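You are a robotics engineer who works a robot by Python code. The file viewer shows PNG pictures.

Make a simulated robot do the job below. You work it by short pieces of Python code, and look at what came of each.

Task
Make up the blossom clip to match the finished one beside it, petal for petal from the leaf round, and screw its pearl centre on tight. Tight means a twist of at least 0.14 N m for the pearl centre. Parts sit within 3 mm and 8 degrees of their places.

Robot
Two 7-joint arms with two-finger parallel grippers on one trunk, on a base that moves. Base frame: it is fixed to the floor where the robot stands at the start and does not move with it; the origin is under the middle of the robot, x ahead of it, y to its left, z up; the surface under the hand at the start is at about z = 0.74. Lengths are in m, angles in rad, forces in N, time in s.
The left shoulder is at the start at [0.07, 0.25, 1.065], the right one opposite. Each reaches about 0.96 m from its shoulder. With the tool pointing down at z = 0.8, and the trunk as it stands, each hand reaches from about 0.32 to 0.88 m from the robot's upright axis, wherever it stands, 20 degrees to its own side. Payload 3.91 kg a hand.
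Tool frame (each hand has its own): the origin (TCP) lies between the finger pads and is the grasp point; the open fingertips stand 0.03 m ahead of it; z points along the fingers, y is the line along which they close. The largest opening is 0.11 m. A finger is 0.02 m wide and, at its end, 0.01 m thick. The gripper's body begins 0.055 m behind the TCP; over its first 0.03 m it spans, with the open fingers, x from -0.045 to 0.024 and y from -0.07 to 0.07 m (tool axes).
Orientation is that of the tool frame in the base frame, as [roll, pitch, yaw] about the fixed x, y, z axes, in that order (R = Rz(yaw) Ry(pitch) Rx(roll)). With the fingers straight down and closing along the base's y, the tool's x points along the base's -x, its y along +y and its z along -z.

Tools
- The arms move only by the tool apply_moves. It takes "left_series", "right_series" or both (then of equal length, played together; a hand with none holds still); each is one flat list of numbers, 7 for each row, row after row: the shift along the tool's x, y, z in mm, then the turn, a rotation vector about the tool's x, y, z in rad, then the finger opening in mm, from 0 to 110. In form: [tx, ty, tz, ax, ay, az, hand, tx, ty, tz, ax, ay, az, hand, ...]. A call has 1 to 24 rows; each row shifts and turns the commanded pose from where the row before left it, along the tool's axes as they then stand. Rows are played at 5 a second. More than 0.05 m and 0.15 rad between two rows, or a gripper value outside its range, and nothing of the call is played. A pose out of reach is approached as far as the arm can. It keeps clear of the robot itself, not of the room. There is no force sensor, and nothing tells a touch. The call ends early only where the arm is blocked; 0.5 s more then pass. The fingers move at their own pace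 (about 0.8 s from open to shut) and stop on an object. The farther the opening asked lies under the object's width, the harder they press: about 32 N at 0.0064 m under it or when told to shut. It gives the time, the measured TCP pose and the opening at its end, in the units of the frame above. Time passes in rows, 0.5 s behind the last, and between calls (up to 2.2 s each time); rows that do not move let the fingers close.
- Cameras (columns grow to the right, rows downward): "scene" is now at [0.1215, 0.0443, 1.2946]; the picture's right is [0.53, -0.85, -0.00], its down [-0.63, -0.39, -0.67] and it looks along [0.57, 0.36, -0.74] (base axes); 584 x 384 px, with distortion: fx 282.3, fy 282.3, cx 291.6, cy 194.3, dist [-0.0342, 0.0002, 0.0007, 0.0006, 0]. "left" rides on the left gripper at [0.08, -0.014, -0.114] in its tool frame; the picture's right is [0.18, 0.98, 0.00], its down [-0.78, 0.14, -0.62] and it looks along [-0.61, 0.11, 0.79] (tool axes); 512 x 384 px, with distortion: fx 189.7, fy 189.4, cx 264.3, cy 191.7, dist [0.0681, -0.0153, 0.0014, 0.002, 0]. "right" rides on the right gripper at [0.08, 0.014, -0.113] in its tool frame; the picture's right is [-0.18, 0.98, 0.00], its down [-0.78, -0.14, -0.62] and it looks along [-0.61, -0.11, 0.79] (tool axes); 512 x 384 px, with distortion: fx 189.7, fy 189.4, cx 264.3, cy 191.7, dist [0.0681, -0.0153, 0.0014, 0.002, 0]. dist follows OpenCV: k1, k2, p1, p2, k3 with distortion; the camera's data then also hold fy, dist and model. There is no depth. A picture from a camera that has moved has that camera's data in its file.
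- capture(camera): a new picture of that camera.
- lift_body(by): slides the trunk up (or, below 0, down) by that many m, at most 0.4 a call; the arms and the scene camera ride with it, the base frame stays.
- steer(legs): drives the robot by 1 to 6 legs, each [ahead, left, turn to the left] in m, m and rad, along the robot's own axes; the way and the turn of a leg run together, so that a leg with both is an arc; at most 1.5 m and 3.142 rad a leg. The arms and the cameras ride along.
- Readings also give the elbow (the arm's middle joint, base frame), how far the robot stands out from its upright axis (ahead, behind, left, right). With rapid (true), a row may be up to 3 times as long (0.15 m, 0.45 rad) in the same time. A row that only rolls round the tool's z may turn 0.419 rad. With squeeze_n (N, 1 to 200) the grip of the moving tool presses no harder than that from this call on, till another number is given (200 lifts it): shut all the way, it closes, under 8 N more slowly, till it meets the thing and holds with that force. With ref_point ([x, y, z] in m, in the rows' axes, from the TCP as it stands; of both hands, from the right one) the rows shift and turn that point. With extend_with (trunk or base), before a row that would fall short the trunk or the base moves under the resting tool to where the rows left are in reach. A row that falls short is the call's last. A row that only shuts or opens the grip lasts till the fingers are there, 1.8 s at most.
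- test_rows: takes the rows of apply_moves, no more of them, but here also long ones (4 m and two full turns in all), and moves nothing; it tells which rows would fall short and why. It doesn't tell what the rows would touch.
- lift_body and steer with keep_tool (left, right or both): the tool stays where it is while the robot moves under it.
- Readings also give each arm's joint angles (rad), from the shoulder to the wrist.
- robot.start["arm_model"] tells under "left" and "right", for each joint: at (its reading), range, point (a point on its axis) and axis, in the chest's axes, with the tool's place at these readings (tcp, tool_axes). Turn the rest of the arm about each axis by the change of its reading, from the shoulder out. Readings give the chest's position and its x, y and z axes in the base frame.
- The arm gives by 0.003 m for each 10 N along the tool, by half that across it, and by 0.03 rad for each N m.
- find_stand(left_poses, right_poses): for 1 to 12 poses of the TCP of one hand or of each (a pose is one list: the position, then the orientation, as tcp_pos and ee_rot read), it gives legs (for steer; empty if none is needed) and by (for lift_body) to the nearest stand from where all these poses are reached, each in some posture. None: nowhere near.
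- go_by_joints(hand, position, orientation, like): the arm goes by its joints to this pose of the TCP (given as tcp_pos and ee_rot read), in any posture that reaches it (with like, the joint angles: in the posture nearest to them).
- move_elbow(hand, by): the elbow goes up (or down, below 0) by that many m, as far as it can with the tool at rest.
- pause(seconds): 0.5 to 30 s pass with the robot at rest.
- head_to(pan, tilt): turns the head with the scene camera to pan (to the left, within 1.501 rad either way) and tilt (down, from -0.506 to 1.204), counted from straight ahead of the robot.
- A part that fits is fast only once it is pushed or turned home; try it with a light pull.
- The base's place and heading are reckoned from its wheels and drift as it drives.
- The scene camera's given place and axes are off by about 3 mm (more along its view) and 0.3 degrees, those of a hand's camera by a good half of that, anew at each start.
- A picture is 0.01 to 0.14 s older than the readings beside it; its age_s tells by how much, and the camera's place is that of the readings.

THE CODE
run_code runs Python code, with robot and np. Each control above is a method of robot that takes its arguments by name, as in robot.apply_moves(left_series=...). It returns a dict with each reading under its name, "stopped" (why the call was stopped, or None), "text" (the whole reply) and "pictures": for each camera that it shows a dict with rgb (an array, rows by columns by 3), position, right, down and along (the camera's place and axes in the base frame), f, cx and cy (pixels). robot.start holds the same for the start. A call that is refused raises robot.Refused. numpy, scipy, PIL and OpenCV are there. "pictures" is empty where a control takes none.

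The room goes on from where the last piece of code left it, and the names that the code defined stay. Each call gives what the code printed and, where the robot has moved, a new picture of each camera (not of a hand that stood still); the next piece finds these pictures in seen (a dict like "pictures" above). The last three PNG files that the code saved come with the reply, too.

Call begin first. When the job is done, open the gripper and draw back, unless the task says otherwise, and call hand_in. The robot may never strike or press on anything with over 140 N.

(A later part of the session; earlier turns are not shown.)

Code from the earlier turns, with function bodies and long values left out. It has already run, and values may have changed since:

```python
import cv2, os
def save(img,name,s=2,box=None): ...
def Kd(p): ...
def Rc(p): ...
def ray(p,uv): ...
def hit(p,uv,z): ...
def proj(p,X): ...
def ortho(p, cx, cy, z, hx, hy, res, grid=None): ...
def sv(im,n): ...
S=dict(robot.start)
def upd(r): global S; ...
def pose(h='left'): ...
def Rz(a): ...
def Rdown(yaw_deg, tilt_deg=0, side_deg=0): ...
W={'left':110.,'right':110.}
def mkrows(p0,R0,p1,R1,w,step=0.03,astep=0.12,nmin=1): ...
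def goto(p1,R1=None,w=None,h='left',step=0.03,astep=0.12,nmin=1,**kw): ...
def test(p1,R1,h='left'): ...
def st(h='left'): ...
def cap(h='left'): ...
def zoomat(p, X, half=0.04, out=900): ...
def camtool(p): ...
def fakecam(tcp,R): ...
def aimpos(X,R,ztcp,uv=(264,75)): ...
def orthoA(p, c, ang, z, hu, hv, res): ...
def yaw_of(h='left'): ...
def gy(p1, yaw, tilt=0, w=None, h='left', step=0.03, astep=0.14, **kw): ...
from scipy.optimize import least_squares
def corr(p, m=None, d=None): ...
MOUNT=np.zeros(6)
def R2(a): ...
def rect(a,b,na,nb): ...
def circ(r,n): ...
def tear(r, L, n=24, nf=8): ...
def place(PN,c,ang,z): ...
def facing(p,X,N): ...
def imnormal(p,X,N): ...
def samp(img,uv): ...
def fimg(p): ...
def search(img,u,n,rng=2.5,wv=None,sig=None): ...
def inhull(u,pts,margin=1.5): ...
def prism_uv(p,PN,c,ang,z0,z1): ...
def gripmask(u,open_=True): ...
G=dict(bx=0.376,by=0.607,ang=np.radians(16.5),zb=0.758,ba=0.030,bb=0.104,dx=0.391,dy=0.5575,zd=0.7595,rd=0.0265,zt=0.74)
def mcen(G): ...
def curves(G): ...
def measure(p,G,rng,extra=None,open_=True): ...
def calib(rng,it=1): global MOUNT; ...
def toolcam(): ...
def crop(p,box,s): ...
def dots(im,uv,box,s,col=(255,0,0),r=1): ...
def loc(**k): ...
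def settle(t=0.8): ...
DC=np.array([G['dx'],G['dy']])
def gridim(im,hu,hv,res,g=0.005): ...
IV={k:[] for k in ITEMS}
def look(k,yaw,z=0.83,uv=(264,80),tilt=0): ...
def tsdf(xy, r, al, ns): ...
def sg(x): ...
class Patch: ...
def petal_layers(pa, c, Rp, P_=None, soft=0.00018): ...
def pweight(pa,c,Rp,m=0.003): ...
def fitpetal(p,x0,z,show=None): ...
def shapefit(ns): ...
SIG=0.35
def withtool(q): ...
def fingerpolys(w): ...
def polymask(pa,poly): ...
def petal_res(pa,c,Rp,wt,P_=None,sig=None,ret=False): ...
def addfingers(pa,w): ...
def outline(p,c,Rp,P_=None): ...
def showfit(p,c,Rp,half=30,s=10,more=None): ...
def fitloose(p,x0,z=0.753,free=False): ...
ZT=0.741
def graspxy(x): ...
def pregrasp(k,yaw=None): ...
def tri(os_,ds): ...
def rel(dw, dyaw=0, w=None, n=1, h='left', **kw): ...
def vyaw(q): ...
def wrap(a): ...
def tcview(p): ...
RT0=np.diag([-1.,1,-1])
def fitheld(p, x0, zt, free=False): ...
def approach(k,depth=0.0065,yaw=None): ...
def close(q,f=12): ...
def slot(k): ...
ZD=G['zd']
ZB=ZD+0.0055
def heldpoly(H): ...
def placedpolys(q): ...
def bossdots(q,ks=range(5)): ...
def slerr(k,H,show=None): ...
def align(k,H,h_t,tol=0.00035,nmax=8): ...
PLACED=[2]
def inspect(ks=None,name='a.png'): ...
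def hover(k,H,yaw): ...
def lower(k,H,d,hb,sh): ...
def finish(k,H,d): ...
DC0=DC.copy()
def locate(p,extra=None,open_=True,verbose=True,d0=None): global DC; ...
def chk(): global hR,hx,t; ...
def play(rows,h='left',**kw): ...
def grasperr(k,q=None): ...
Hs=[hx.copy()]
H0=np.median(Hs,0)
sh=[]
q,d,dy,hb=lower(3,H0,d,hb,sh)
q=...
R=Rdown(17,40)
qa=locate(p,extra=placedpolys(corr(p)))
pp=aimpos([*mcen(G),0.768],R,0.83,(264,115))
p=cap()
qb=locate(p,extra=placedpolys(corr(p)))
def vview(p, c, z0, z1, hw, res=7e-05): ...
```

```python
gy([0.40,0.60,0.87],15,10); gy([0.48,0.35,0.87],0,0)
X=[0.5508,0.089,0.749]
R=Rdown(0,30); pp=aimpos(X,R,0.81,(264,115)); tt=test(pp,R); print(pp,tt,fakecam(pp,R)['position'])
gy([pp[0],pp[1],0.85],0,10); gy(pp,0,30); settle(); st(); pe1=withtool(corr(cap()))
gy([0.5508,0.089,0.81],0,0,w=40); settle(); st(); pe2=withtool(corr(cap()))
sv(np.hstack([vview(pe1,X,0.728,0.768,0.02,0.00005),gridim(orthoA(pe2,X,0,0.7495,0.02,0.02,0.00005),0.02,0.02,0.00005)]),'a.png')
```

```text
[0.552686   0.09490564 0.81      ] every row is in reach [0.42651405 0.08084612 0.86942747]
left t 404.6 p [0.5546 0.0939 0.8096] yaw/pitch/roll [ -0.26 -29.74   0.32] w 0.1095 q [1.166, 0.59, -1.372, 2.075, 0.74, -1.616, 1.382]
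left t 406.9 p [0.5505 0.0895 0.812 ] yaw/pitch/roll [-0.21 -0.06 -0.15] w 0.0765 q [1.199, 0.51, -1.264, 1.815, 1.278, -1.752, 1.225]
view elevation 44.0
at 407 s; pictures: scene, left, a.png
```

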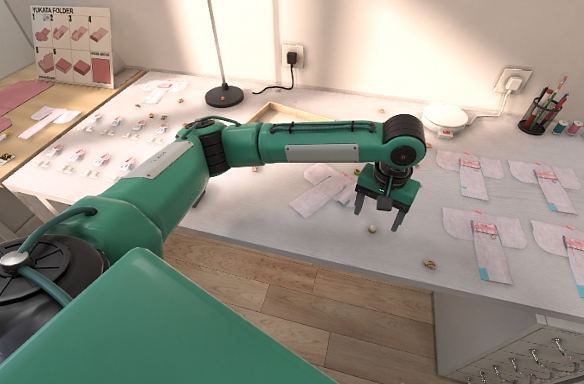

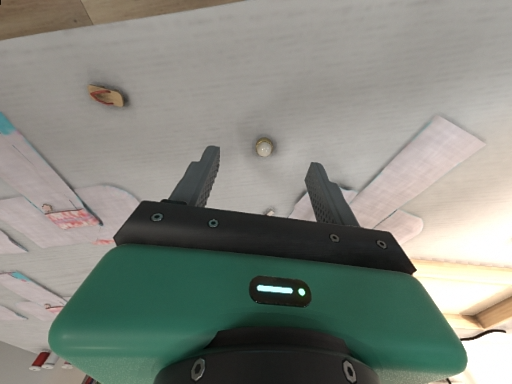

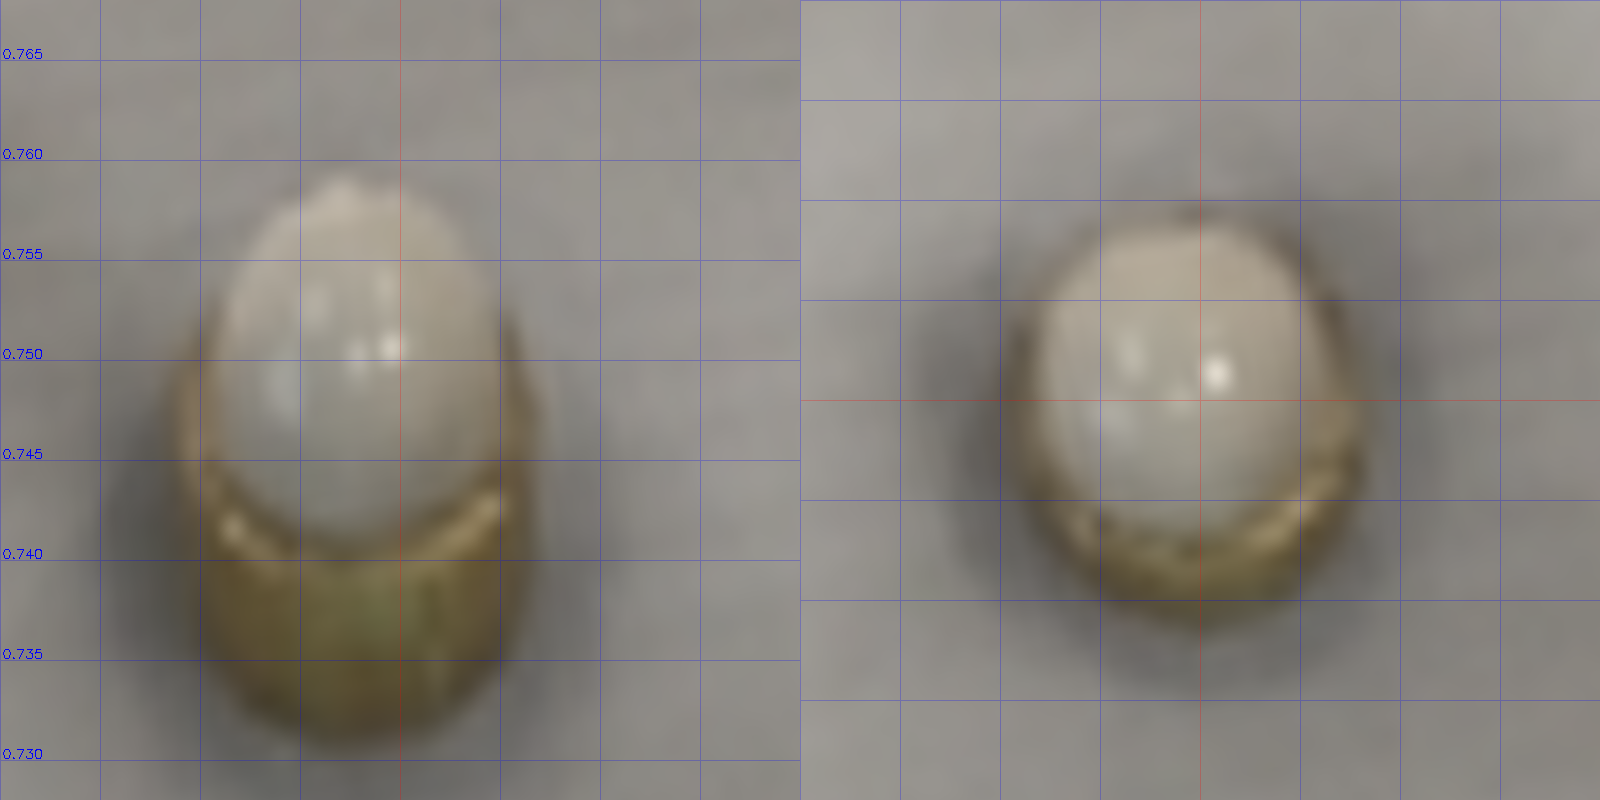

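```python
PL=dict(rc=0.0088,hc=0.008,rs=0.0073,zs=0.008)
def pearl_layers(pa,c,Rp,P_=None,soft=0.00018):
    # c: centre of the collar's underside; Rp: z up
    P_=P_ or PL
    o=(pa.o-c)@Rp; d=pa.rays@Rp
    def at(z): return o[:2]+d[...,:2]*((z-o[2])/d[...,2])[...,None]
    xt=at(P_['hc']); xb=at(0); ab=xb-xt; tt=np.clip(-(xt*ab).sum(-1)/(ab*ab).sum(-1),0,1)
    cyl=np.linalg.norm(xt+ab*tt[...,None],axis=-1)-P_['rc']; tp=np.linalg.norm(xt,axis=-1)-P_['rc']
    oc=o-[0,0,P_['zs']]; tc_=-(d@oc); cl=oc+d*tc_[...,None]; ds=np.linalg.norm(cl,axis=-1)-P_['rs']
    rb=np.sqrt(max(P_['rs']**2-(P_['hc']-P_['zs'])**2,1e-8)); db=np.linalg.norm(xt,axis=-1)-rb
    ds=np.where(cl[...,2]+P_['zs']>P_['hc'],np.minimum(ds,db),db)
    sph=sg(-ds/soft); top=np.maximum(sg(-tp/soft),sph); body=np.maximum(sg(-cyl/soft),top)
    return dict(bg=1-body,wall=body-top,ring=top-sph,sph=sph,sil=np.minimum(cyl,ds),xt=xt)
def pearl_res(pa,c,Rp,wt,P_=None,ret=False):
    L=pearl_layers(pa,c,Rp,P_); x=L['xt'][...,0]/0.01; y=L['xt'][...,1]/0.01
    ao=np.exp(-np.clip(L['sil'],0,1)/0.003); B=[]; bg=L['bg']
    for fm in getattr(pa,'fm',[]):
        B+=[bg*fm,bg*fm*x,bg*fm*ao]; bg=bg*(1-fm)
    B+=[bg,bg*x,bg*y,bg*ao,bg*ao*x,bg*ao*y,bg*ao*x*y,bg*ao*y*y]
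    for k in('wall','ring','sph'): B+=[L[k],L[k]*x,L[k]*y,L[k]*y*y]
    B+=[L['sph']*x*x,L['sph']*x*y]
    A=np.stack([pa.down(b,SIG).ravel() for b in B],1); w=wt.ravel()[:,None]; Y=pa.img.reshape(-1,3)
    Aw=A*w; co=np.linalg.solve(Aw.T@Aw+1e-3*np.eye(A.shape[1]),Aw.T@(Y*w))
    if ret: return (A@co).reshape(pa.img.shape)
    e=(A@co-Y)*w; m=e.mean(1,keepdims=True)
    return (m*0.5+(e-m)*1.5).ravel()
def plw(pa,c,Rp): return pa.down(sg((0.003-pearl_layers(pa,c,Rp)['sil'])/0.0005),0.3)
def fitpearl(p,xy,z,Rp=np.eye(3),fingers=True):
    x=np.array(xy[:2],float); pa=Patch(p,np.r_[x,z]+Rp[:,2]*0.007,22)
    if fingers: addfingers(pa,p['w'])
    for it in range(3):
        wt=plw(pa,np.r_[x,z],Rp); s=least_squares(lambda v:pearl_res(pa,np.r_[v,z],Rp,wt),x,x_scale=1e-3,max_nfev=20); x=s.x
    return x,np.sqrt(2*s.cost/3/(wt**2).sum()),pa,wt
vs=[pe1,pe2,IV['pearl'][-1]]; fs=[fitpearl(p,[0.5505,0.0895],ZT) for p in vs]; print([(f[0].round(4),round(f[1],1)) for f in fs])
def f(v):
    P_=dict(rc=v[0],hc=v[1],rs=v[2],zs=v[3]); return np.concatenate([pearl_res(ff[2],np.r_[v[4+2*i:6+2*i],ZT],np.eye(3),ff[3],P_) for i,ff in enumerate(fs)])
s=least_squares(f,np.r_[PL['rc'],PL['hc'],PL['rs'],PL['zs'],np.concatenate([ff[0] for ff in fs])],x_scale=1e-3,max_nfev=20); print((s.x*1000).round(2))
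PL.update(rc=s.x[0],hc=s.x[1],rs=s.x[2],zs=s.x[3])
ims=[np.vstack([ff[2].img,pearl_res(ff[2],np.r_[s.x[4+2*i:6+2*i],ZT],np.eye(3),ff[3],ret=True)*(ff[3][...,None]>.3)]) for i,ff in enumerate(fs)]
save(np.clip(np.hstack(ims),0,255).astype(np.uint8),'a.png',9)
```

```text
[(array([0.5507, 0.0912]), np.float64(3.5)), (array([0.5519, 0.0901]), np.float64(3.2)), (array([0.5511, 0.0895]), np.float64(2.8))]
[  8.57   6.89   7.43   6.84 551.59  91.34 552.43  90.18 551.27  89.54]
at 407 s; pictures: a.png
```

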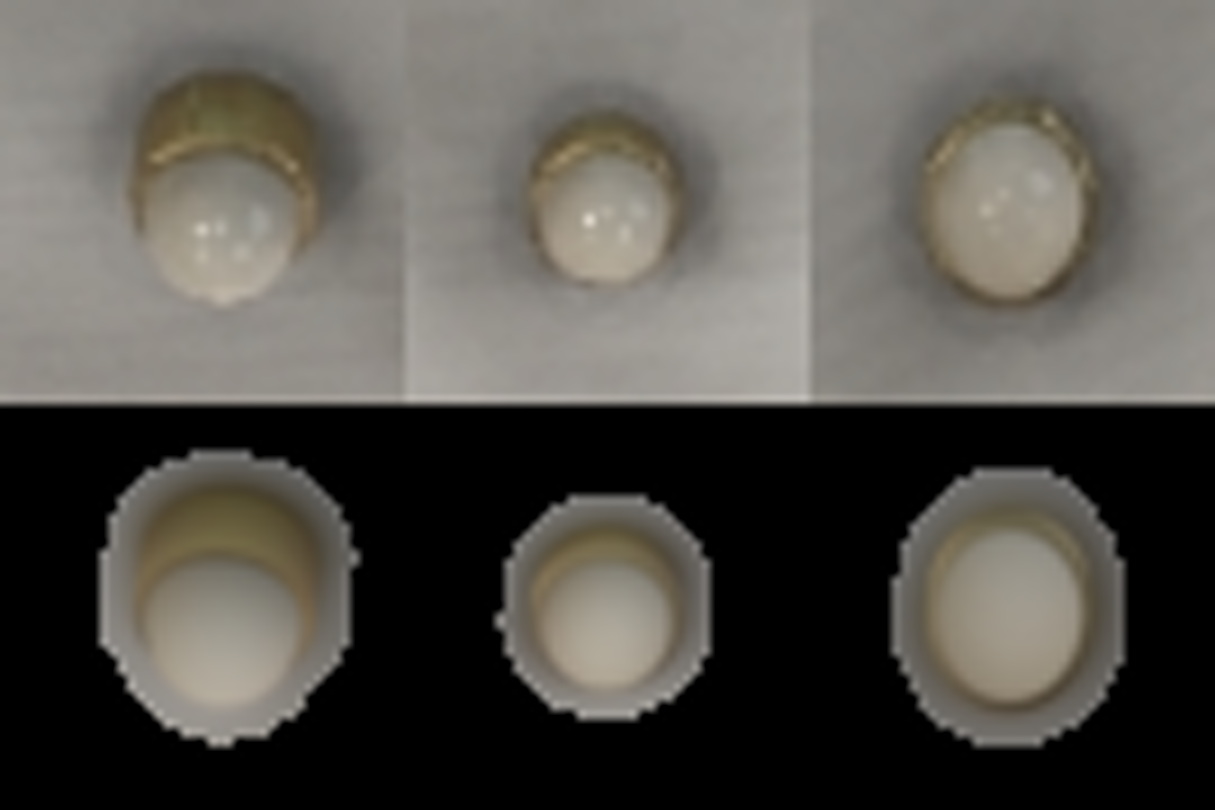

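```python
PXY=np.array([0.5517,0.0902]); AX=np.array([0,0.00035,0.027])
def pearlerr():
    global PXY
    q=withtool(corr(cap())); x,e,pa,wt=fitpearl(q,PXY,ZT); d=x-(q['tcpv']+q['Rv']@AX)[:2]
    z=(q['tcpv'][2]+q['tcp'][2])/2
    print('pearl',x.round(4),round(e,1),'move mm',(d*1000).round(2),'z',q['tcpv'][2].round(4),q['tcp'][2],'w',q['w'])
    assert np.linalg.norm(d)<0.005
    PXY=x; return q,d,z
gy([*PXY,0.795],0,w=28); settle(1.2); q,d,z=pearlerr()
zg=ZT+0.03+0.0016
rel([*d,zg+0.005-z],n=3); settle(0.7); q,d,z=pearlerr()
rel([*(d*0.6),zg+0.0005-z],w=24,n=3); settle(0.7); q,d,z=pearlerr()
for i in range(6):
    if np.linalg.norm(d)<0.0005 and abs(zg-z)<0.0006: break
    rel([*(d*0.6),(zg-z)*0.6]); settle(0.7); q,d,z=pearlerr()
def pearlout(p,c,Rp):
    X,N=place(circ(PL['rc'],36),[0,0],0,0); Xb=X@Rp.T+c; Xt=Xb+Rp[:,2]*PL['hc']; fc=facing(p,Xb,N@Rp.T)
    cs=c+Rp[:,2]*PL['zs']; a=cs-p['position']; a/=np.linalg.norm(a); r=np.cross(a,Rp[:,2]); r/=np.linalg.norm(r); u=np.cross(r,a)
    tt=np.linspace(0,np.pi,16); Xs=cs+PL['rs']*(np.cos(tt)[:,None]*r+np.sin(tt)[:,None]*u)
    return proj(p,np.r_[Xb[fc],Xt[fc],Xs])
def showpearl(p,c,Rp,half=25,s=12):
    u=np.round(proj(p,c+Rp[:,2]*0.006)[0]).astype(int); box=(u[0]-half,u[1]-half,u[0]+half,u[1]+half)
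    a=crop(p,box,s); b=a.copy(); dots(b,pearlout(p,c,Rp),box,s,(0,0,255),1.5); return np.hstack([a,b])
sv(showpearl(q,np.r_[PXY,ZT],np.eye(3)),'a.png')
```

```text
pearl [0.5509 0.0903] 3.9 move mm [ 1.19 -0.75] z 0.795 0.7951 w 0.0272
pearl [0.5513 0.0891] 4.2 move mm [-1.97  0.06] z 0.7771 0.7769 w 0.0272
pearl [0.5492 0.0904] 4.1 move mm [-2.13 -0.11] z 0.7717 0.7732 w 0.0236
pearl [0.5498 0.0903] 4.0 move mm [ 0.02 -0.3 ] z 0.7726 0.7728 w 0.0236
at 415 s; pictures: scene, left, a.png
```

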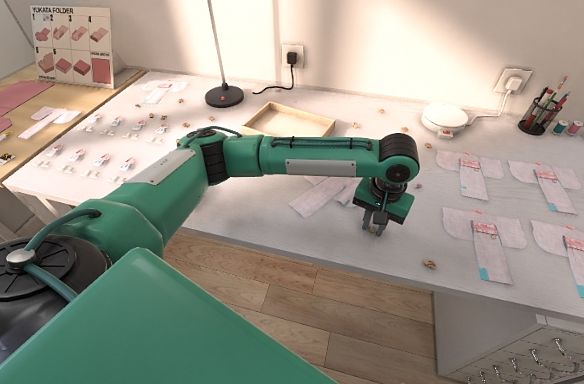

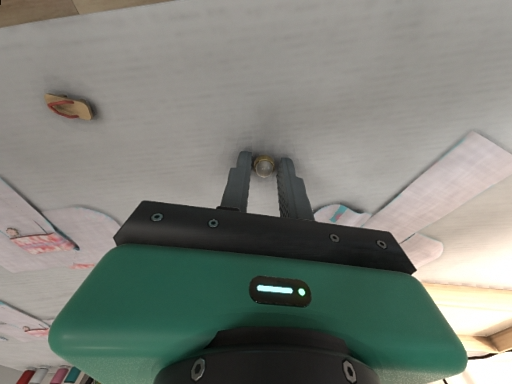

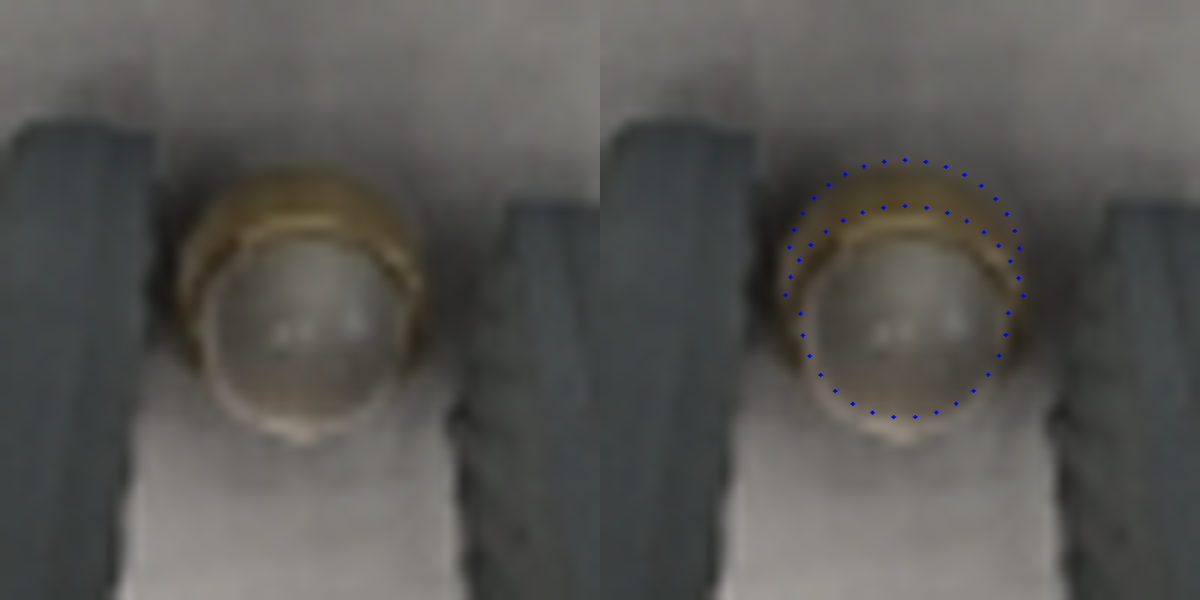

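```python
def pearl_res2(pa,c,Rp,wt,P_=None,ret=False):
    L=pearl_layers(pa,c,Rp,P_); y=L['xt'][...,1]/0.01; x=L['xt'][...,0]/0.01
    B=[]; bg=L['bg']
    for fm in getattr(pa,'fm',[]):
        B+=[bg*fm]; bg=bg*(1-fm)
    B+=[bg,bg*x,bg*y,L['wall'],L['ring'],L['sph'],(L['wall']+L['ring'])*y*y]
    A=np.stack([pa.down(b,0.5).ravel() for b in B],1); w=wt.ravel()[:,None]
    im=pa.img; Y=(100*((im[...,0]+im[...,1])/2-im[...,2])/(im.mean(2)+10)).reshape(-1,1)
    Aw=A*w; co=np.linalg.solve(Aw.T@Aw+1e-3*np.eye(A.shape[1]),Aw.T@(Y*w))
    if ret: return Y.reshape(wt.shape),(A@co).reshape(wt.shape)
    return ((A@co-Y)*w).ravel()
def fitpearl2(p,xy,z,Rp=np.eye(3),fingers=True):
    x=np.array(xy[:2],float); pa=Patch(p,np.r_[x,z]+Rp[:,2]*0.007,22)
    if fingers: addfingers(pa,p['w'])
    for it in range(3):
        wt=plw(pa,np.r_[x,z],Rp); s=least_squares(lambda v:pearl_res2(pa,np.r_[v,z],Rp,wt),x,x_scale=1e-3,max_nfev=20); x=s.x
    return x,np.sqrt(2*s.cost/(wt**2).sum()),pa,wt
vs=[pe1,pe2,IV['pearl'][-1],q]; fs=[fitpearl2(p,[0.551,0.0902],ZT) for p in vs]; print([(f[0].round(4),round(f[1],1)) for f in fs])
def f(v):
    P_=dict(rc=v[0],hc=v[1],rs=v[2],zs=v[3]); return np.concatenate([pearl_res2(ff[2],np.r_[v[4+2*i:6+2*i],ZT],np.eye(3),ff[3],P_) for i,ff in enumerate(fs)])
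s=least_squares(f,np.r_[PL['rc'],PL['hc'],PL['rs'],PL['zs'],np.concatenate([ff[0] for ff in fs])],x_scale=1e-3,max_nfev=20); print((s.x*1000).round(2))
ims=[np.vstack(pearl_res2(ff[2],np.r_[ff[0],ZT],np.eye(3),ff[3],ret=True)) for i,ff in enumerate(fs)]
save(np.clip(np.hstack(ims)*4+50,0,255).astype(np.uint8),'a.png',8)
sv(np.vstack([showpearl(p,np.r_[ff[0],ZT],np.eye(3),20,10) for p,ff in zip(vs,fs)]),'b.png')
```

```text
[(array([0.5507, 0.0912]), np.float64(3.1)), (array([0.5519, 0.0901]), np.float64(2.6)), (array([0.551 , 0.0897]), np.float64(3.0)), (array([0.551 , 0.0905]), np.float64(3.4))]
[  9.04   6.92   7.32   8.82 550.91  91.23 552.23  90.09 550.78  89.68
 551.05  90.36]
at 415 s; pictures: a.png, b.png
```

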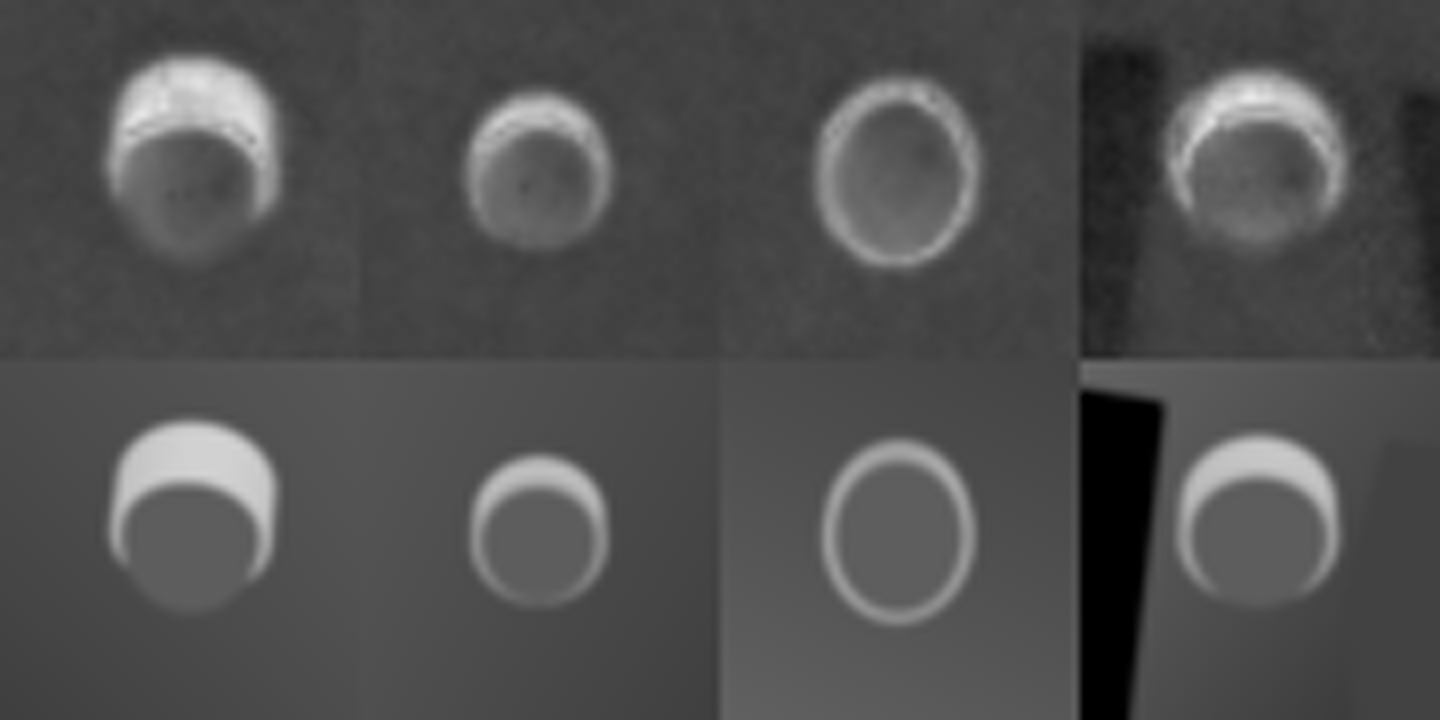

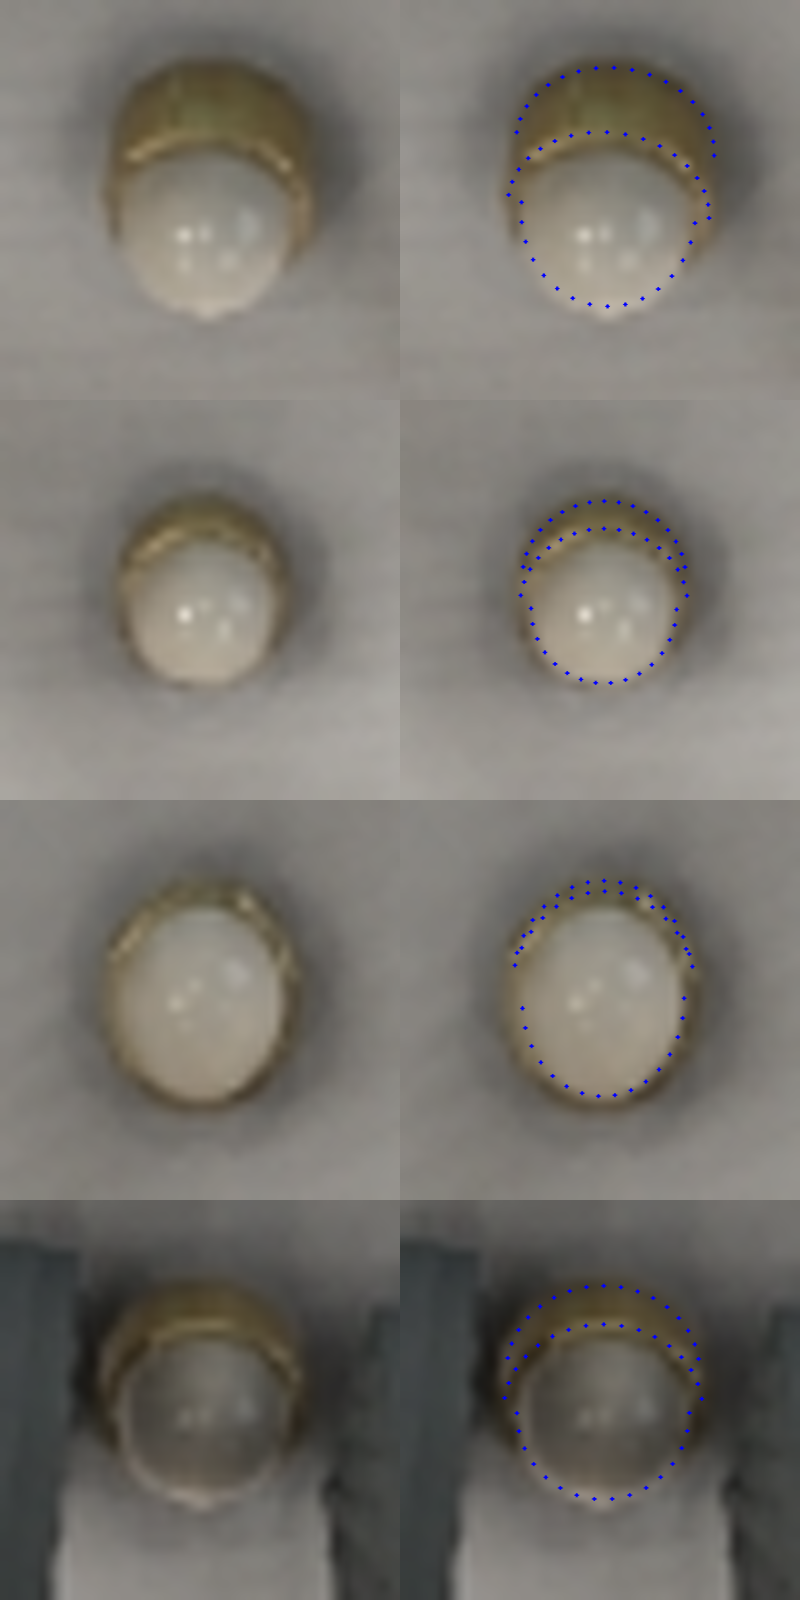

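```python
PL.update(rc=0.009,hc=0.007,rs=0.0074,zs=0.008); fitpearl=fitpearl2
q,d,z=pearlerr()
for i in range(7):
    if np.linalg.norm(d)<0.0005 and abs(zg-z)<0.0007: break
    rel([*(d*0.6),(zg-z)*0.6]); settle(0.7); q,d,z=pearlerr()
W['left']=0; play([[0,0,0,0,0,0,0]]*2,squeeze_n=12); settle(0.8); q2,d,z2=pearlerr()
zpb=(z+z2)/2-ZT; print('collar bottom in tool z',zpb)
def heldpearl(p=None,x0=(0,0.00035)):
    p=p or cap(); t=tcview(p); x,e,pa,wt=fitpearl2(t,x0,zpb,RT0); print('t',S['t'],'pearl in hand mm',(x*1000).round(2),round(e,1),'w',p['w']); return x,t
px,t=heldpearl(); ims=[showpearl(t,np.r_[px,zpb],RT0,20,10)]
rel([0,0,0.006],n=3); settle(2); px,t=heldpearl(); ims.append(showpearl(t,np.r_[px,zpb],RT0,20,10))
sv(np.vstack(ims),'a.png')
```

```text
pearl [0.5511 0.0903] 3.0 move mm [ 1.28 -0.24] z 0.7726 0.7728 w 0.0236
pearl [0.5508 0.0903] 3.1 move mm [ 0.49 -0.82] z 0.7724 0.7724 w 0.0236
pearl [0.5519 0.0889] 2.9 move mm [0.25 0.4 ] z 0.7721 0.7728 w 0.0236
pearl [0.5509 0.0887] 3.2 move mm [0.3  0.28] z 0.7728 0.7728 w 0.0176
collar bottom in tool z 0.03162333573129994
t 419.6 pearl in hand mm [-0.23  0.66] 3.1 w 0.0176
t 422.7 pearl in hand mm [-0.14  0.68] 3.5 w 0.0176
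at 423 s; pictures: scene, left, a.png
```

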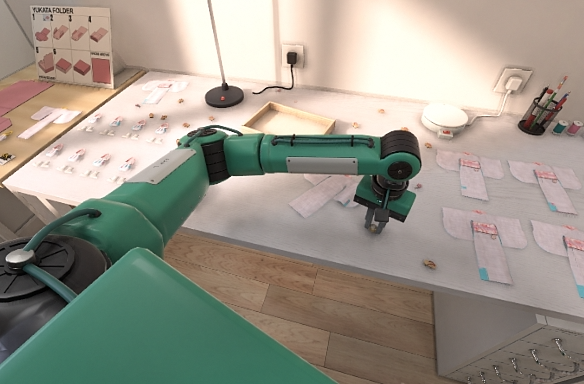

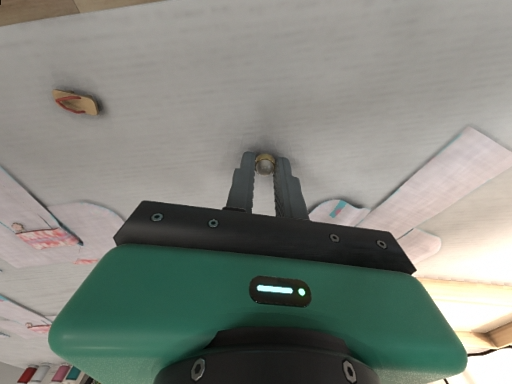

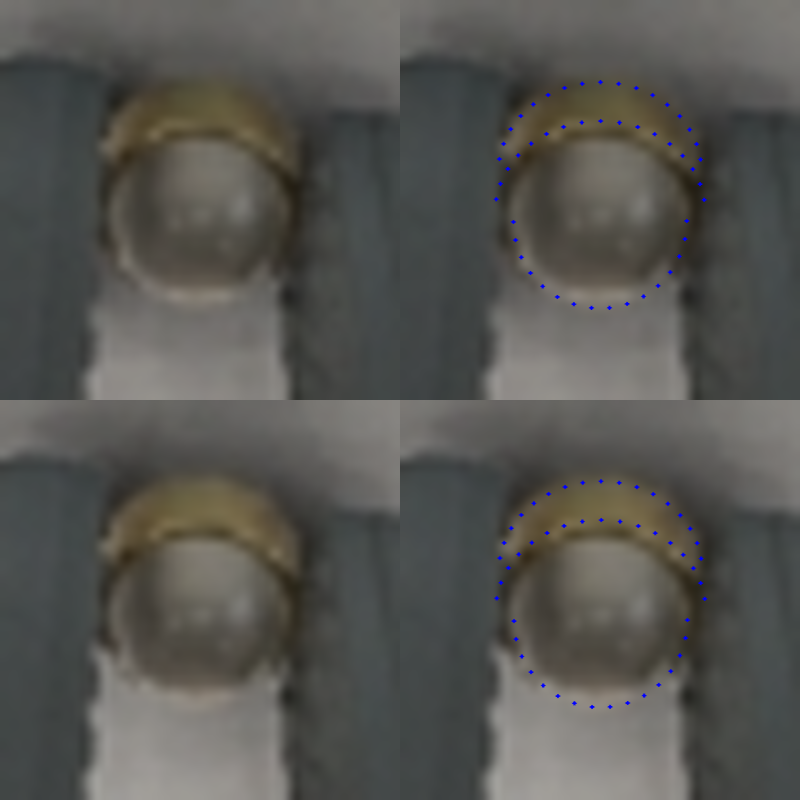

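```python
PX=np.array([0.0,0.0005])
gy([0.55,0.10,0.79],0,step=0.02); gy([0.50,0.36,0.79],40,step=0.02,astep=0.1); settle(0.4); heldpearl(); assert S['left_width']>0.016
gy([0.46,0.49,0.79],100,step=0.02,astep=0.1); settle(0.4); heldpearl(); assert S['left_width']>0.016
gy([0.46,0.49,0.825],100,step=0.02); gy([*DC,0.825],135,step=0.02,astep=0.1); settle(); st()
def pearlpoly():
    tc=toolcam(); X=place(circ(0.0093,16),PX,0,zpb)[0]; return proj(tc,np.r_[X,X-[0,0,0.015]])
def perr(show=None,verbose=True):
    p=cap(); q=locate(p,extra=fingerpolys(p['w'])+[pearlpoly()]+placedpolys(corr(p)),open_=False,verbose=False)
    b=q['tcpv']+q['Rv']@np.r_[PX,zpb]; d=DC-b[:2]
    if verbose: print('t',S['t'],'yaw',np.degrees(vyaw(q)).round(1),'move mm',(d*1000).round(2),'collar bottom above disc',((b[2]-ZD)*1000).round(2),'(read %.2f)'%((p['tcp'][2]-zpb-ZD)*1000),'tilt',np.degrees(q['Rv'][:2,2]).round(1),'disc',((DC-DC0)@R2(G['ang'])*1000).round(2),'med',q['med'].round(2),'w',p['w'])
    if show is not None:
        u=np.round(proj(q,[*DC,ZB])[0]).astype(int); box=(u[0]-50,u[1]-45,u[0]+50,u[1]+45)
        a_=crop(p,box,8); b_=a_.copy(); dots(b_,pearlout(q,b,q['Rv']@RT0),box,8,(0,0,255),1.3)
        dots(b_,proj(q,np.r_[place(circ(G['rd'],60),DC,0,ZD)[0],place(circ(0.0018,8),DC,0,0.778)[0]]),box,8,(255,0,0),1.3)
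        for k in PLACED:
            c,a=slot(k); dots(b_,outline(q,np.r_[c,ZD+0.01],Rz(a))[50:82],box,8,(255,0,0),1.3)
        show.append(np.hstack([a_,b_]))
    return q,d,b[2]-ZD
sh=[]; q,d,hb=perr(sh); sv(sh[0],'a.png')
```

```text
Traceback (most recent call last):
  File "code57", line 3, in <module>
    gy([0.55,0.10,0.79],0,step=0.02); gy([0.50,0.36,0.79],40,step=0.02,astep=0.1); settle(0.4); heldpearl(); assert S['left_width']>0.016
                                                                                   ~~~~~~^^^^^
  File "code13", line 2, in settle
    def settle(t=0.8): return upd(robot.pause(seconds=t))
                                  ~~~~~~~~~~~^^^^^^^^^^^
Refused: 0.4 is not a number from 0.5 to 30
at 427 s; pictures: scene, left
```

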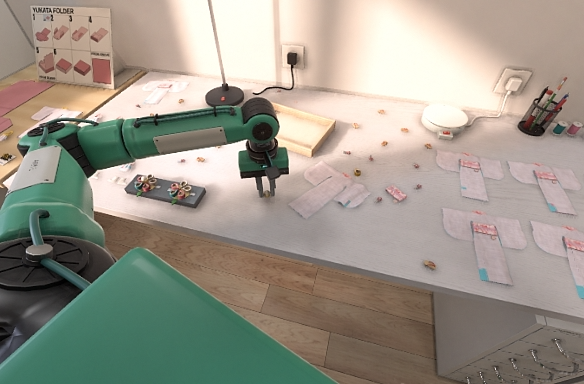

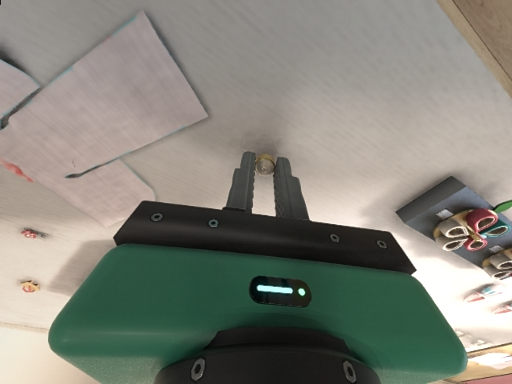

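```python
settle(0.5); heldpearl(); assert S['left_width']>0.016
gy([0.46,0.49,0.79],100,step=0.02,astep=0.1); settle(0.5); heldpearl(); assert S['left_width']>0.016
gy([0.46,0.49,0.825],100,step=0.02); gy([*DC,0.825],135,step=0.02,astep=0.1); settle(); st()
def pearlpoly():
    tc=toolcam(); X=place(circ(0.0093,16),PX,0,zpb)[0]; return proj(tc,np.r_[X,X-[0,0,0.015]])
def perr(show=None,verbose=True):
    p=cap(); q=locate(p,extra=fingerpolys(p['w'])+[pearlpoly()]+placedpolys(corr(p)),open_=False,verbose=False)
    b=q['tcpv']+q['Rv']@np.r_[PX,zpb]; d=DC-b[:2]
    if verbose: print('t',S['t'],'yaw',np.degrees(vyaw(q)).round(1),'move mm',(d*1000).round(2),'collar bottom above disc',((b[2]-ZD)*1000).round(2),'(read %.2f)'%((p['tcp'][2]-zpb-ZD)*1000),'tilt',np.degrees(q['Rv'][:2,2]).round(1),'disc',((DC-DC0)@R2(G['ang'])*1000).round(2),'med',q['med'].round(2),'w',p['w'])
    if show is not None:
        u=np.round(proj(q,[*DC,ZB])[0]).astype(int); box=(u[0]-50,u[1]-45,u[0]+50,u[1]+45)
        a_=crop(p,box,8); b_=a_.copy(); dots(b_,pearlout(q,b,q['Rv']@RT0),box,8,(0,0,255),1.3)
        dots(b_,proj(q,np.r_[place(circ(G['rd'],60),DC,0,ZD)[0],place(circ(0.0018,8),DC,0,0.778)[0]]),box,8,(255,0,0),1.3)
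        for k in PLACED:
            c,a=slot(k); dots(b_,outline(q,np.r_[c,ZD+0.01],Rz(a))[50:82],box,8,(255,0,0),1.3)
        show.append(np.hstack([a_,b_]))
    return q,d,b[2]-ZD
sh=[]; q,d,hb=perr(sh); sv(sh[0],'a.png')
```

```text
t 428.0 pearl in hand mm [0.1  0.33] 2.8 w 0.0176
t 432.2 pearl in hand mm [0.   0.36] 3.2 w 0.0176
left t 435.8 p [0.3877 0.5577 0.8227] yaw/pitch/roll [ 1.3502e+02  0.0000e+00 -9.0000e-02] w 0.0176 q [0.812, 1.747, -1.038, 2.025, 1.583, -1.319, 2.665]
t 435.8 yaw 135.0 move mm [ 0.77 -0.81] collar bottom above disc 29.81 (read 29.49) tilt [0.  0.1] disc [-0.46 -1.2 ] med 0.1 w 0.0176
at 436 s; pictures: scene, left, a.png
```

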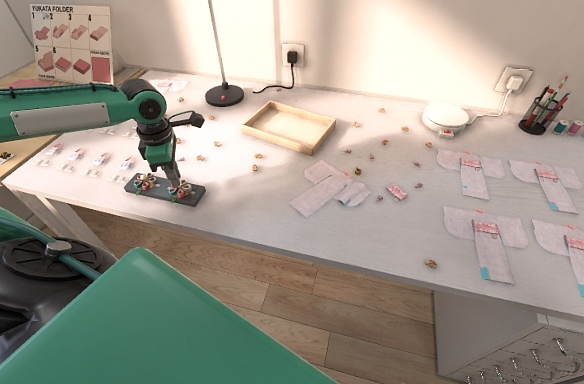

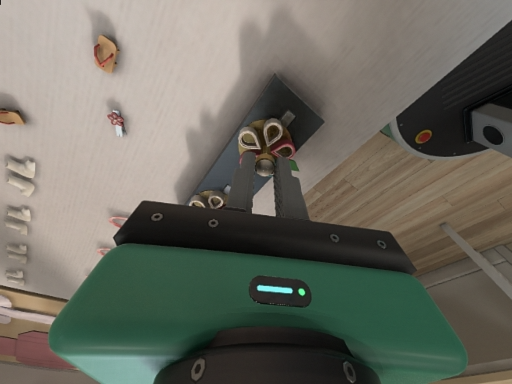

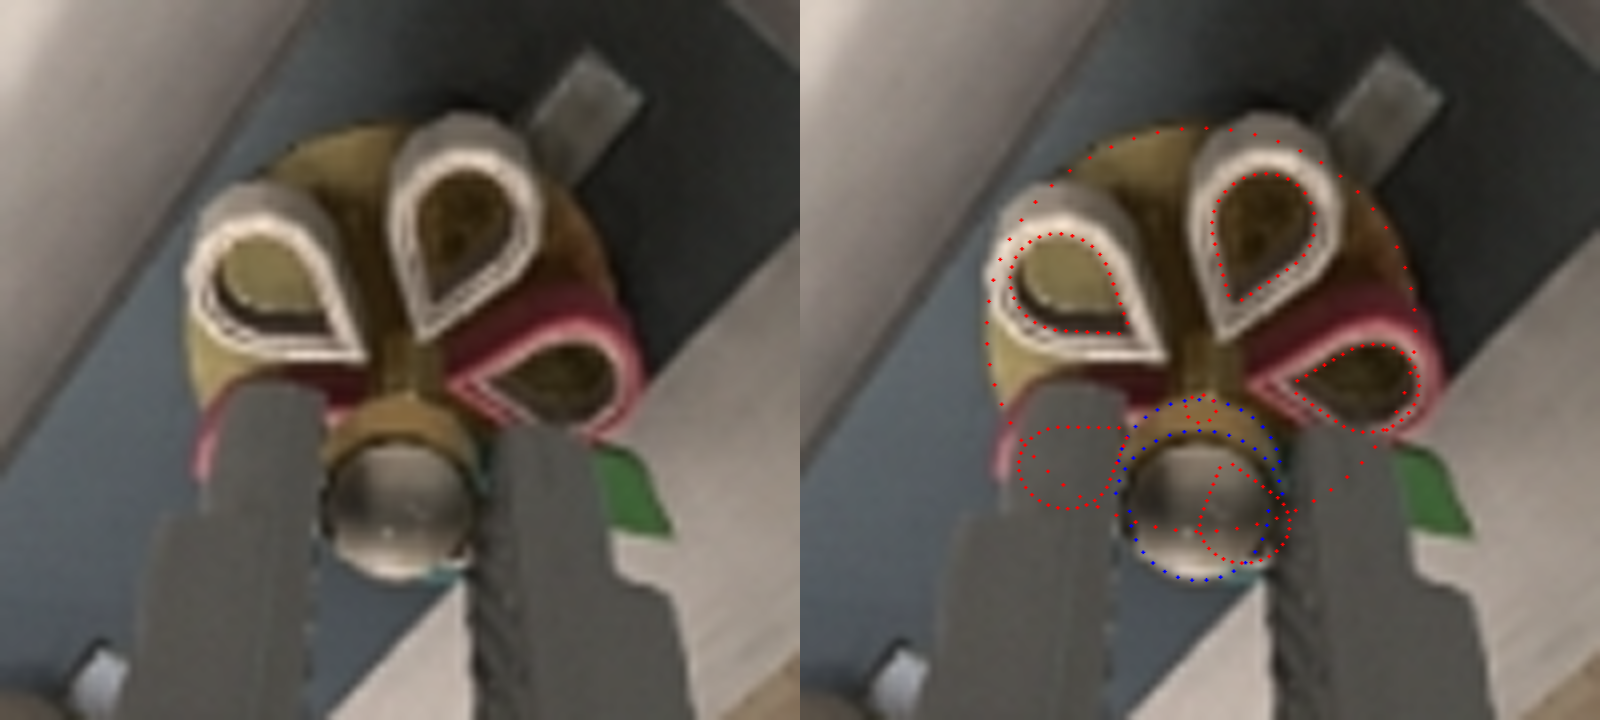

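```python
SV=[]
for yaw in (135,60,-20):
    a=np.radians(yaw); gy([*(DC0+0.016*np.array([np.cos(a),np.sin(a)])),0.822],yaw,step=0.02,astep=0.1); settle()
    q,d,hb=perr(); SV.append((q,DC.copy()))
ims=[]
for q,dc in SV:
    u=np.round(proj(q,[*dc,0.772])[0]).astype(int); box=(u[0]-14,u[1]-14,u[0]+14,u[1]+14)
    a_=crop(q,box,20); b_=a_.copy()
    for z in (ZD,0.7765): dots(b_,proj(q,place(circ(0.002,16),dc,0,z)[0]),box,20,(255,0,0) if z>0.77 else (0,255,0),2)
    for k in PLACED:
        c,a=slot(k); dots(b_,proj(q,[np.r_[dc+0.0061*np.array([np.cos(a),np.sin(a)]),ZD+0.01]]),box,20,(0,0,255),3)
    ims.append(np.vstack([a_,b_]))
sv(np.hstack(ims),'a.png')
```

```text
t 437.3 yaw 135.1 move mm [ 11.66 -11.45] collar bottom above disc 28.83 (read 29.19) tilt [-0.1 -0.1] disc [-0.42 -0.54] med 0.16 w 0.0176
t 441.3 yaw 60.1 move mm [ -8.88 -14.89] collar bottom above disc 30.44 (read 31.09) tilt [ 0.1 -0. ] disc [-0.34 -0.59] med 0.18 w 0.0176
t 445.7 yaw -19.7 move mm [-15.61   4.14] collar bottom above disc 26.67 (read 27.79) tilt [-0.1 -0.3] disc [-0.57 -0.3 ] med 0.07 w 0.0176
at 446 s; pictures: scene, left, a.png
```

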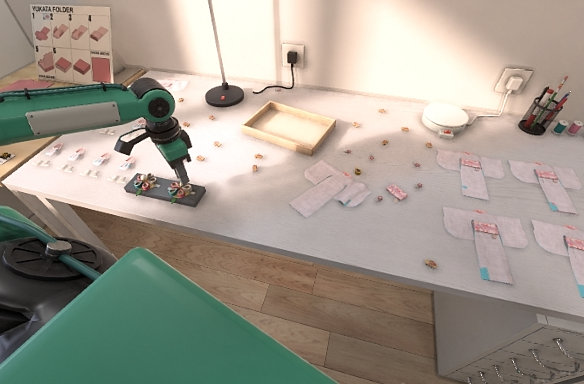

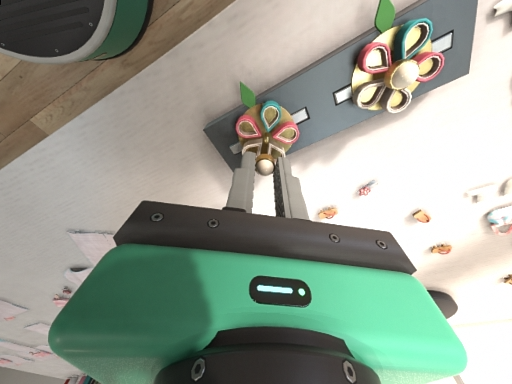

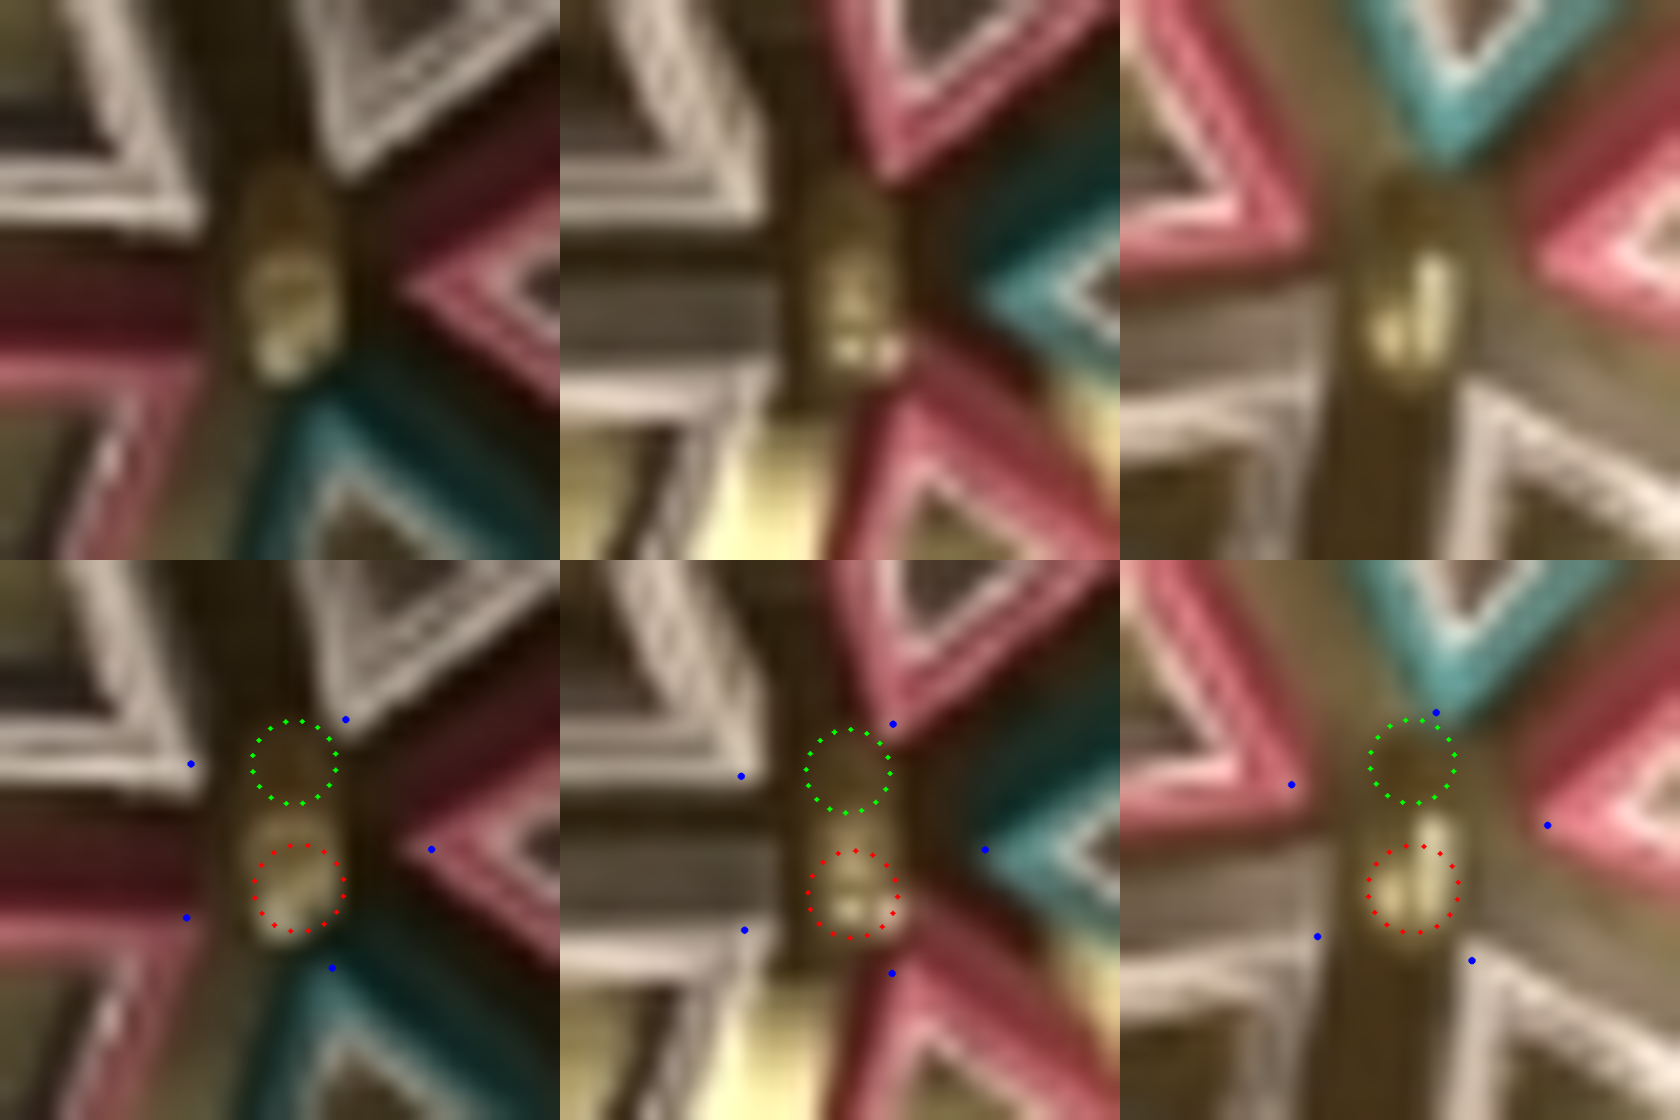

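```python
DCF=DC0+R2(G['ang'])@[-0.00042,-0.00048]
DSIG=0.00015
def locate(p,extra=None,open_=True,verbose=True,d0=None):
    global DC
    fimg(p); d=np.zeros(8)
    g=dict(G); g['dx'],g['dy']=DCF
    X,_,labs=curves(g); isd=(labs>=2)[:,None]
    for rng in (3.5,2,1.5):
        g2=dict(g); g2['dx']+=d[6]; g2['dy']+=d[7]
        idx,uo,n,lab=measure(corr(p,MOUNT,d[:6]),g2,rng,extra,open_)
        def f(x,raw=False):
            e=((proj(corr(p,MOUNT,x[:6]),(X+isd*np.r_[x[6:8],0])[idx])-uo)*n).sum(1)
            if raw: return e
            e=e/0.3*np.where(lab==1,0.5,1)
            return np.r_[np.sign(e)*np.sqrt(2*np.log1p(e*e/2))*0.6,x[:3]/0.0007,x[3:6]/0.001,x[6:]/DSIG]
        s=least_squares(f,d,x_scale=1e-3); d=s.x
    q=withtool(corr(p,MOUNT,d[:6])); e=f(d,True); DC=DCF+d[6:]; q['med']=np.median(abs(e)); q['d']=d
    if verbose: print('n',len(idx),(lab>=2).sum(),'med',q['med'].round(2),'d',(d[:6]*1000).round(2),'disc shift',((DC-DC0)@R2(G['ang'])*1000).round(2),'tcp vis',(q['tcpv']*1000).round(2),'read',(p['tcp']*1000).round(1))
    return q
PX=np.array([0.0,0.0004])
gy([*DCF,0.820],138,step=0.02,astep=0.1); settle(); st(); q,d,hb=perr()
rel([*d,0.0205-hb],n=2); settle(0.7); q,d,hb=perr()
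for i in range(8):
    if np.linalg.norm(d)<0.00035 and abs(hb-0.018)<0.0007: break
    rel([*(d*0.6),(0.018-hb)*0.7]); settle(0.7); q,d,hb=perr()
sh=[]; q,d,hb=perr(sh); sv(sh[0],'a.png')
```

```text
left t 452.9 p [0.3895 0.5569 0.8202] yaw/pitch/roll [137.72  -0.29  -0.26] w 0.0176 q [0.892, 1.733, -1.124, 2.025, 1.557, -1.325, 2.723]
t 452.9 yaw 137.8 move mm [ 0.5 -0.1] collar bottom above disc 27.19 (read 26.99) tilt [0.  0.3] disc [-0.43 -0.59] med 0.09 w 0.0176
t 454.4 yaw 137.8 move mm [-0.09 -0.  ] collar bottom above disc 21.05 (read 21.09) tilt [0.  0.4] disc [-0.41 -0.56] med 0.09 w 0.0176
t 455.6 yaw 137.8 move mm [-0.14  0.32] collar bottom above disc 19.13 (read 17.89) tilt [0.1 0.3] disc [-0.41 -0.57] med 0.09 w 0.0176
t 456.8 yaw 137.7 move mm [-0.08  0.36] collar bottom above disc 17.93 (read 16.89) tilt [0.  0.3] disc [-0.41 -0.61] med 0.11 w 0.0176
t 458.1 yaw 137.8 move mm [ 0.69 -0.73] collar bottom above disc 17.72 (read 17.59) tilt [-0.   0.2] disc [-0.39 -0.58] med 0.13 w 0.0176
t 459.3 yaw 137.7 move mm [-0.24  0.85] collar bottom above disc 18.5 (read 17.39) tilt [0.  0.3] disc [-0.39 -0.55] med 0.06 w 0.0176
t 460.3 yaw 137.7 move mm [-0.18  0.74] collar bottom above disc 18.51 (read 17.39) tilt [0.  0.3] disc [-0.38 -0.55] med 0.07 w 0.0176
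t 461.4 yaw 137.8 move mm [-0.26 -0.61] collar bottom above disc 17.04 (read 17.19) tilt [0.  0.4] disc [-0.37 -0.63] med 0.09 w 0.0176
t 462.7 yaw 137.8 move mm [-0.35 -0.63] collar bottom above disc 18.17 (read 18.49) tilt [0.  0.3] disc [-0.43 -0.58] med 0.08 w 0.0176
t 463.7 yaw 137.8 move mm [-0.32 -0.6 ] collar bottom above disc 18.09 (read 18.49) tilt [0.  0.3] disc [-0.41 -0.59] med 0.1 w 0.0176
t 463.7 yaw 137.8 move mm [-0.31 -0.59] collar bottom above disc 18.09 (read 18.49) tilt [0.  0.3] disc [-0.41 -0.59] med 0.09 w 0.0176
at 464 s; pictures: scene, left, a.png
```

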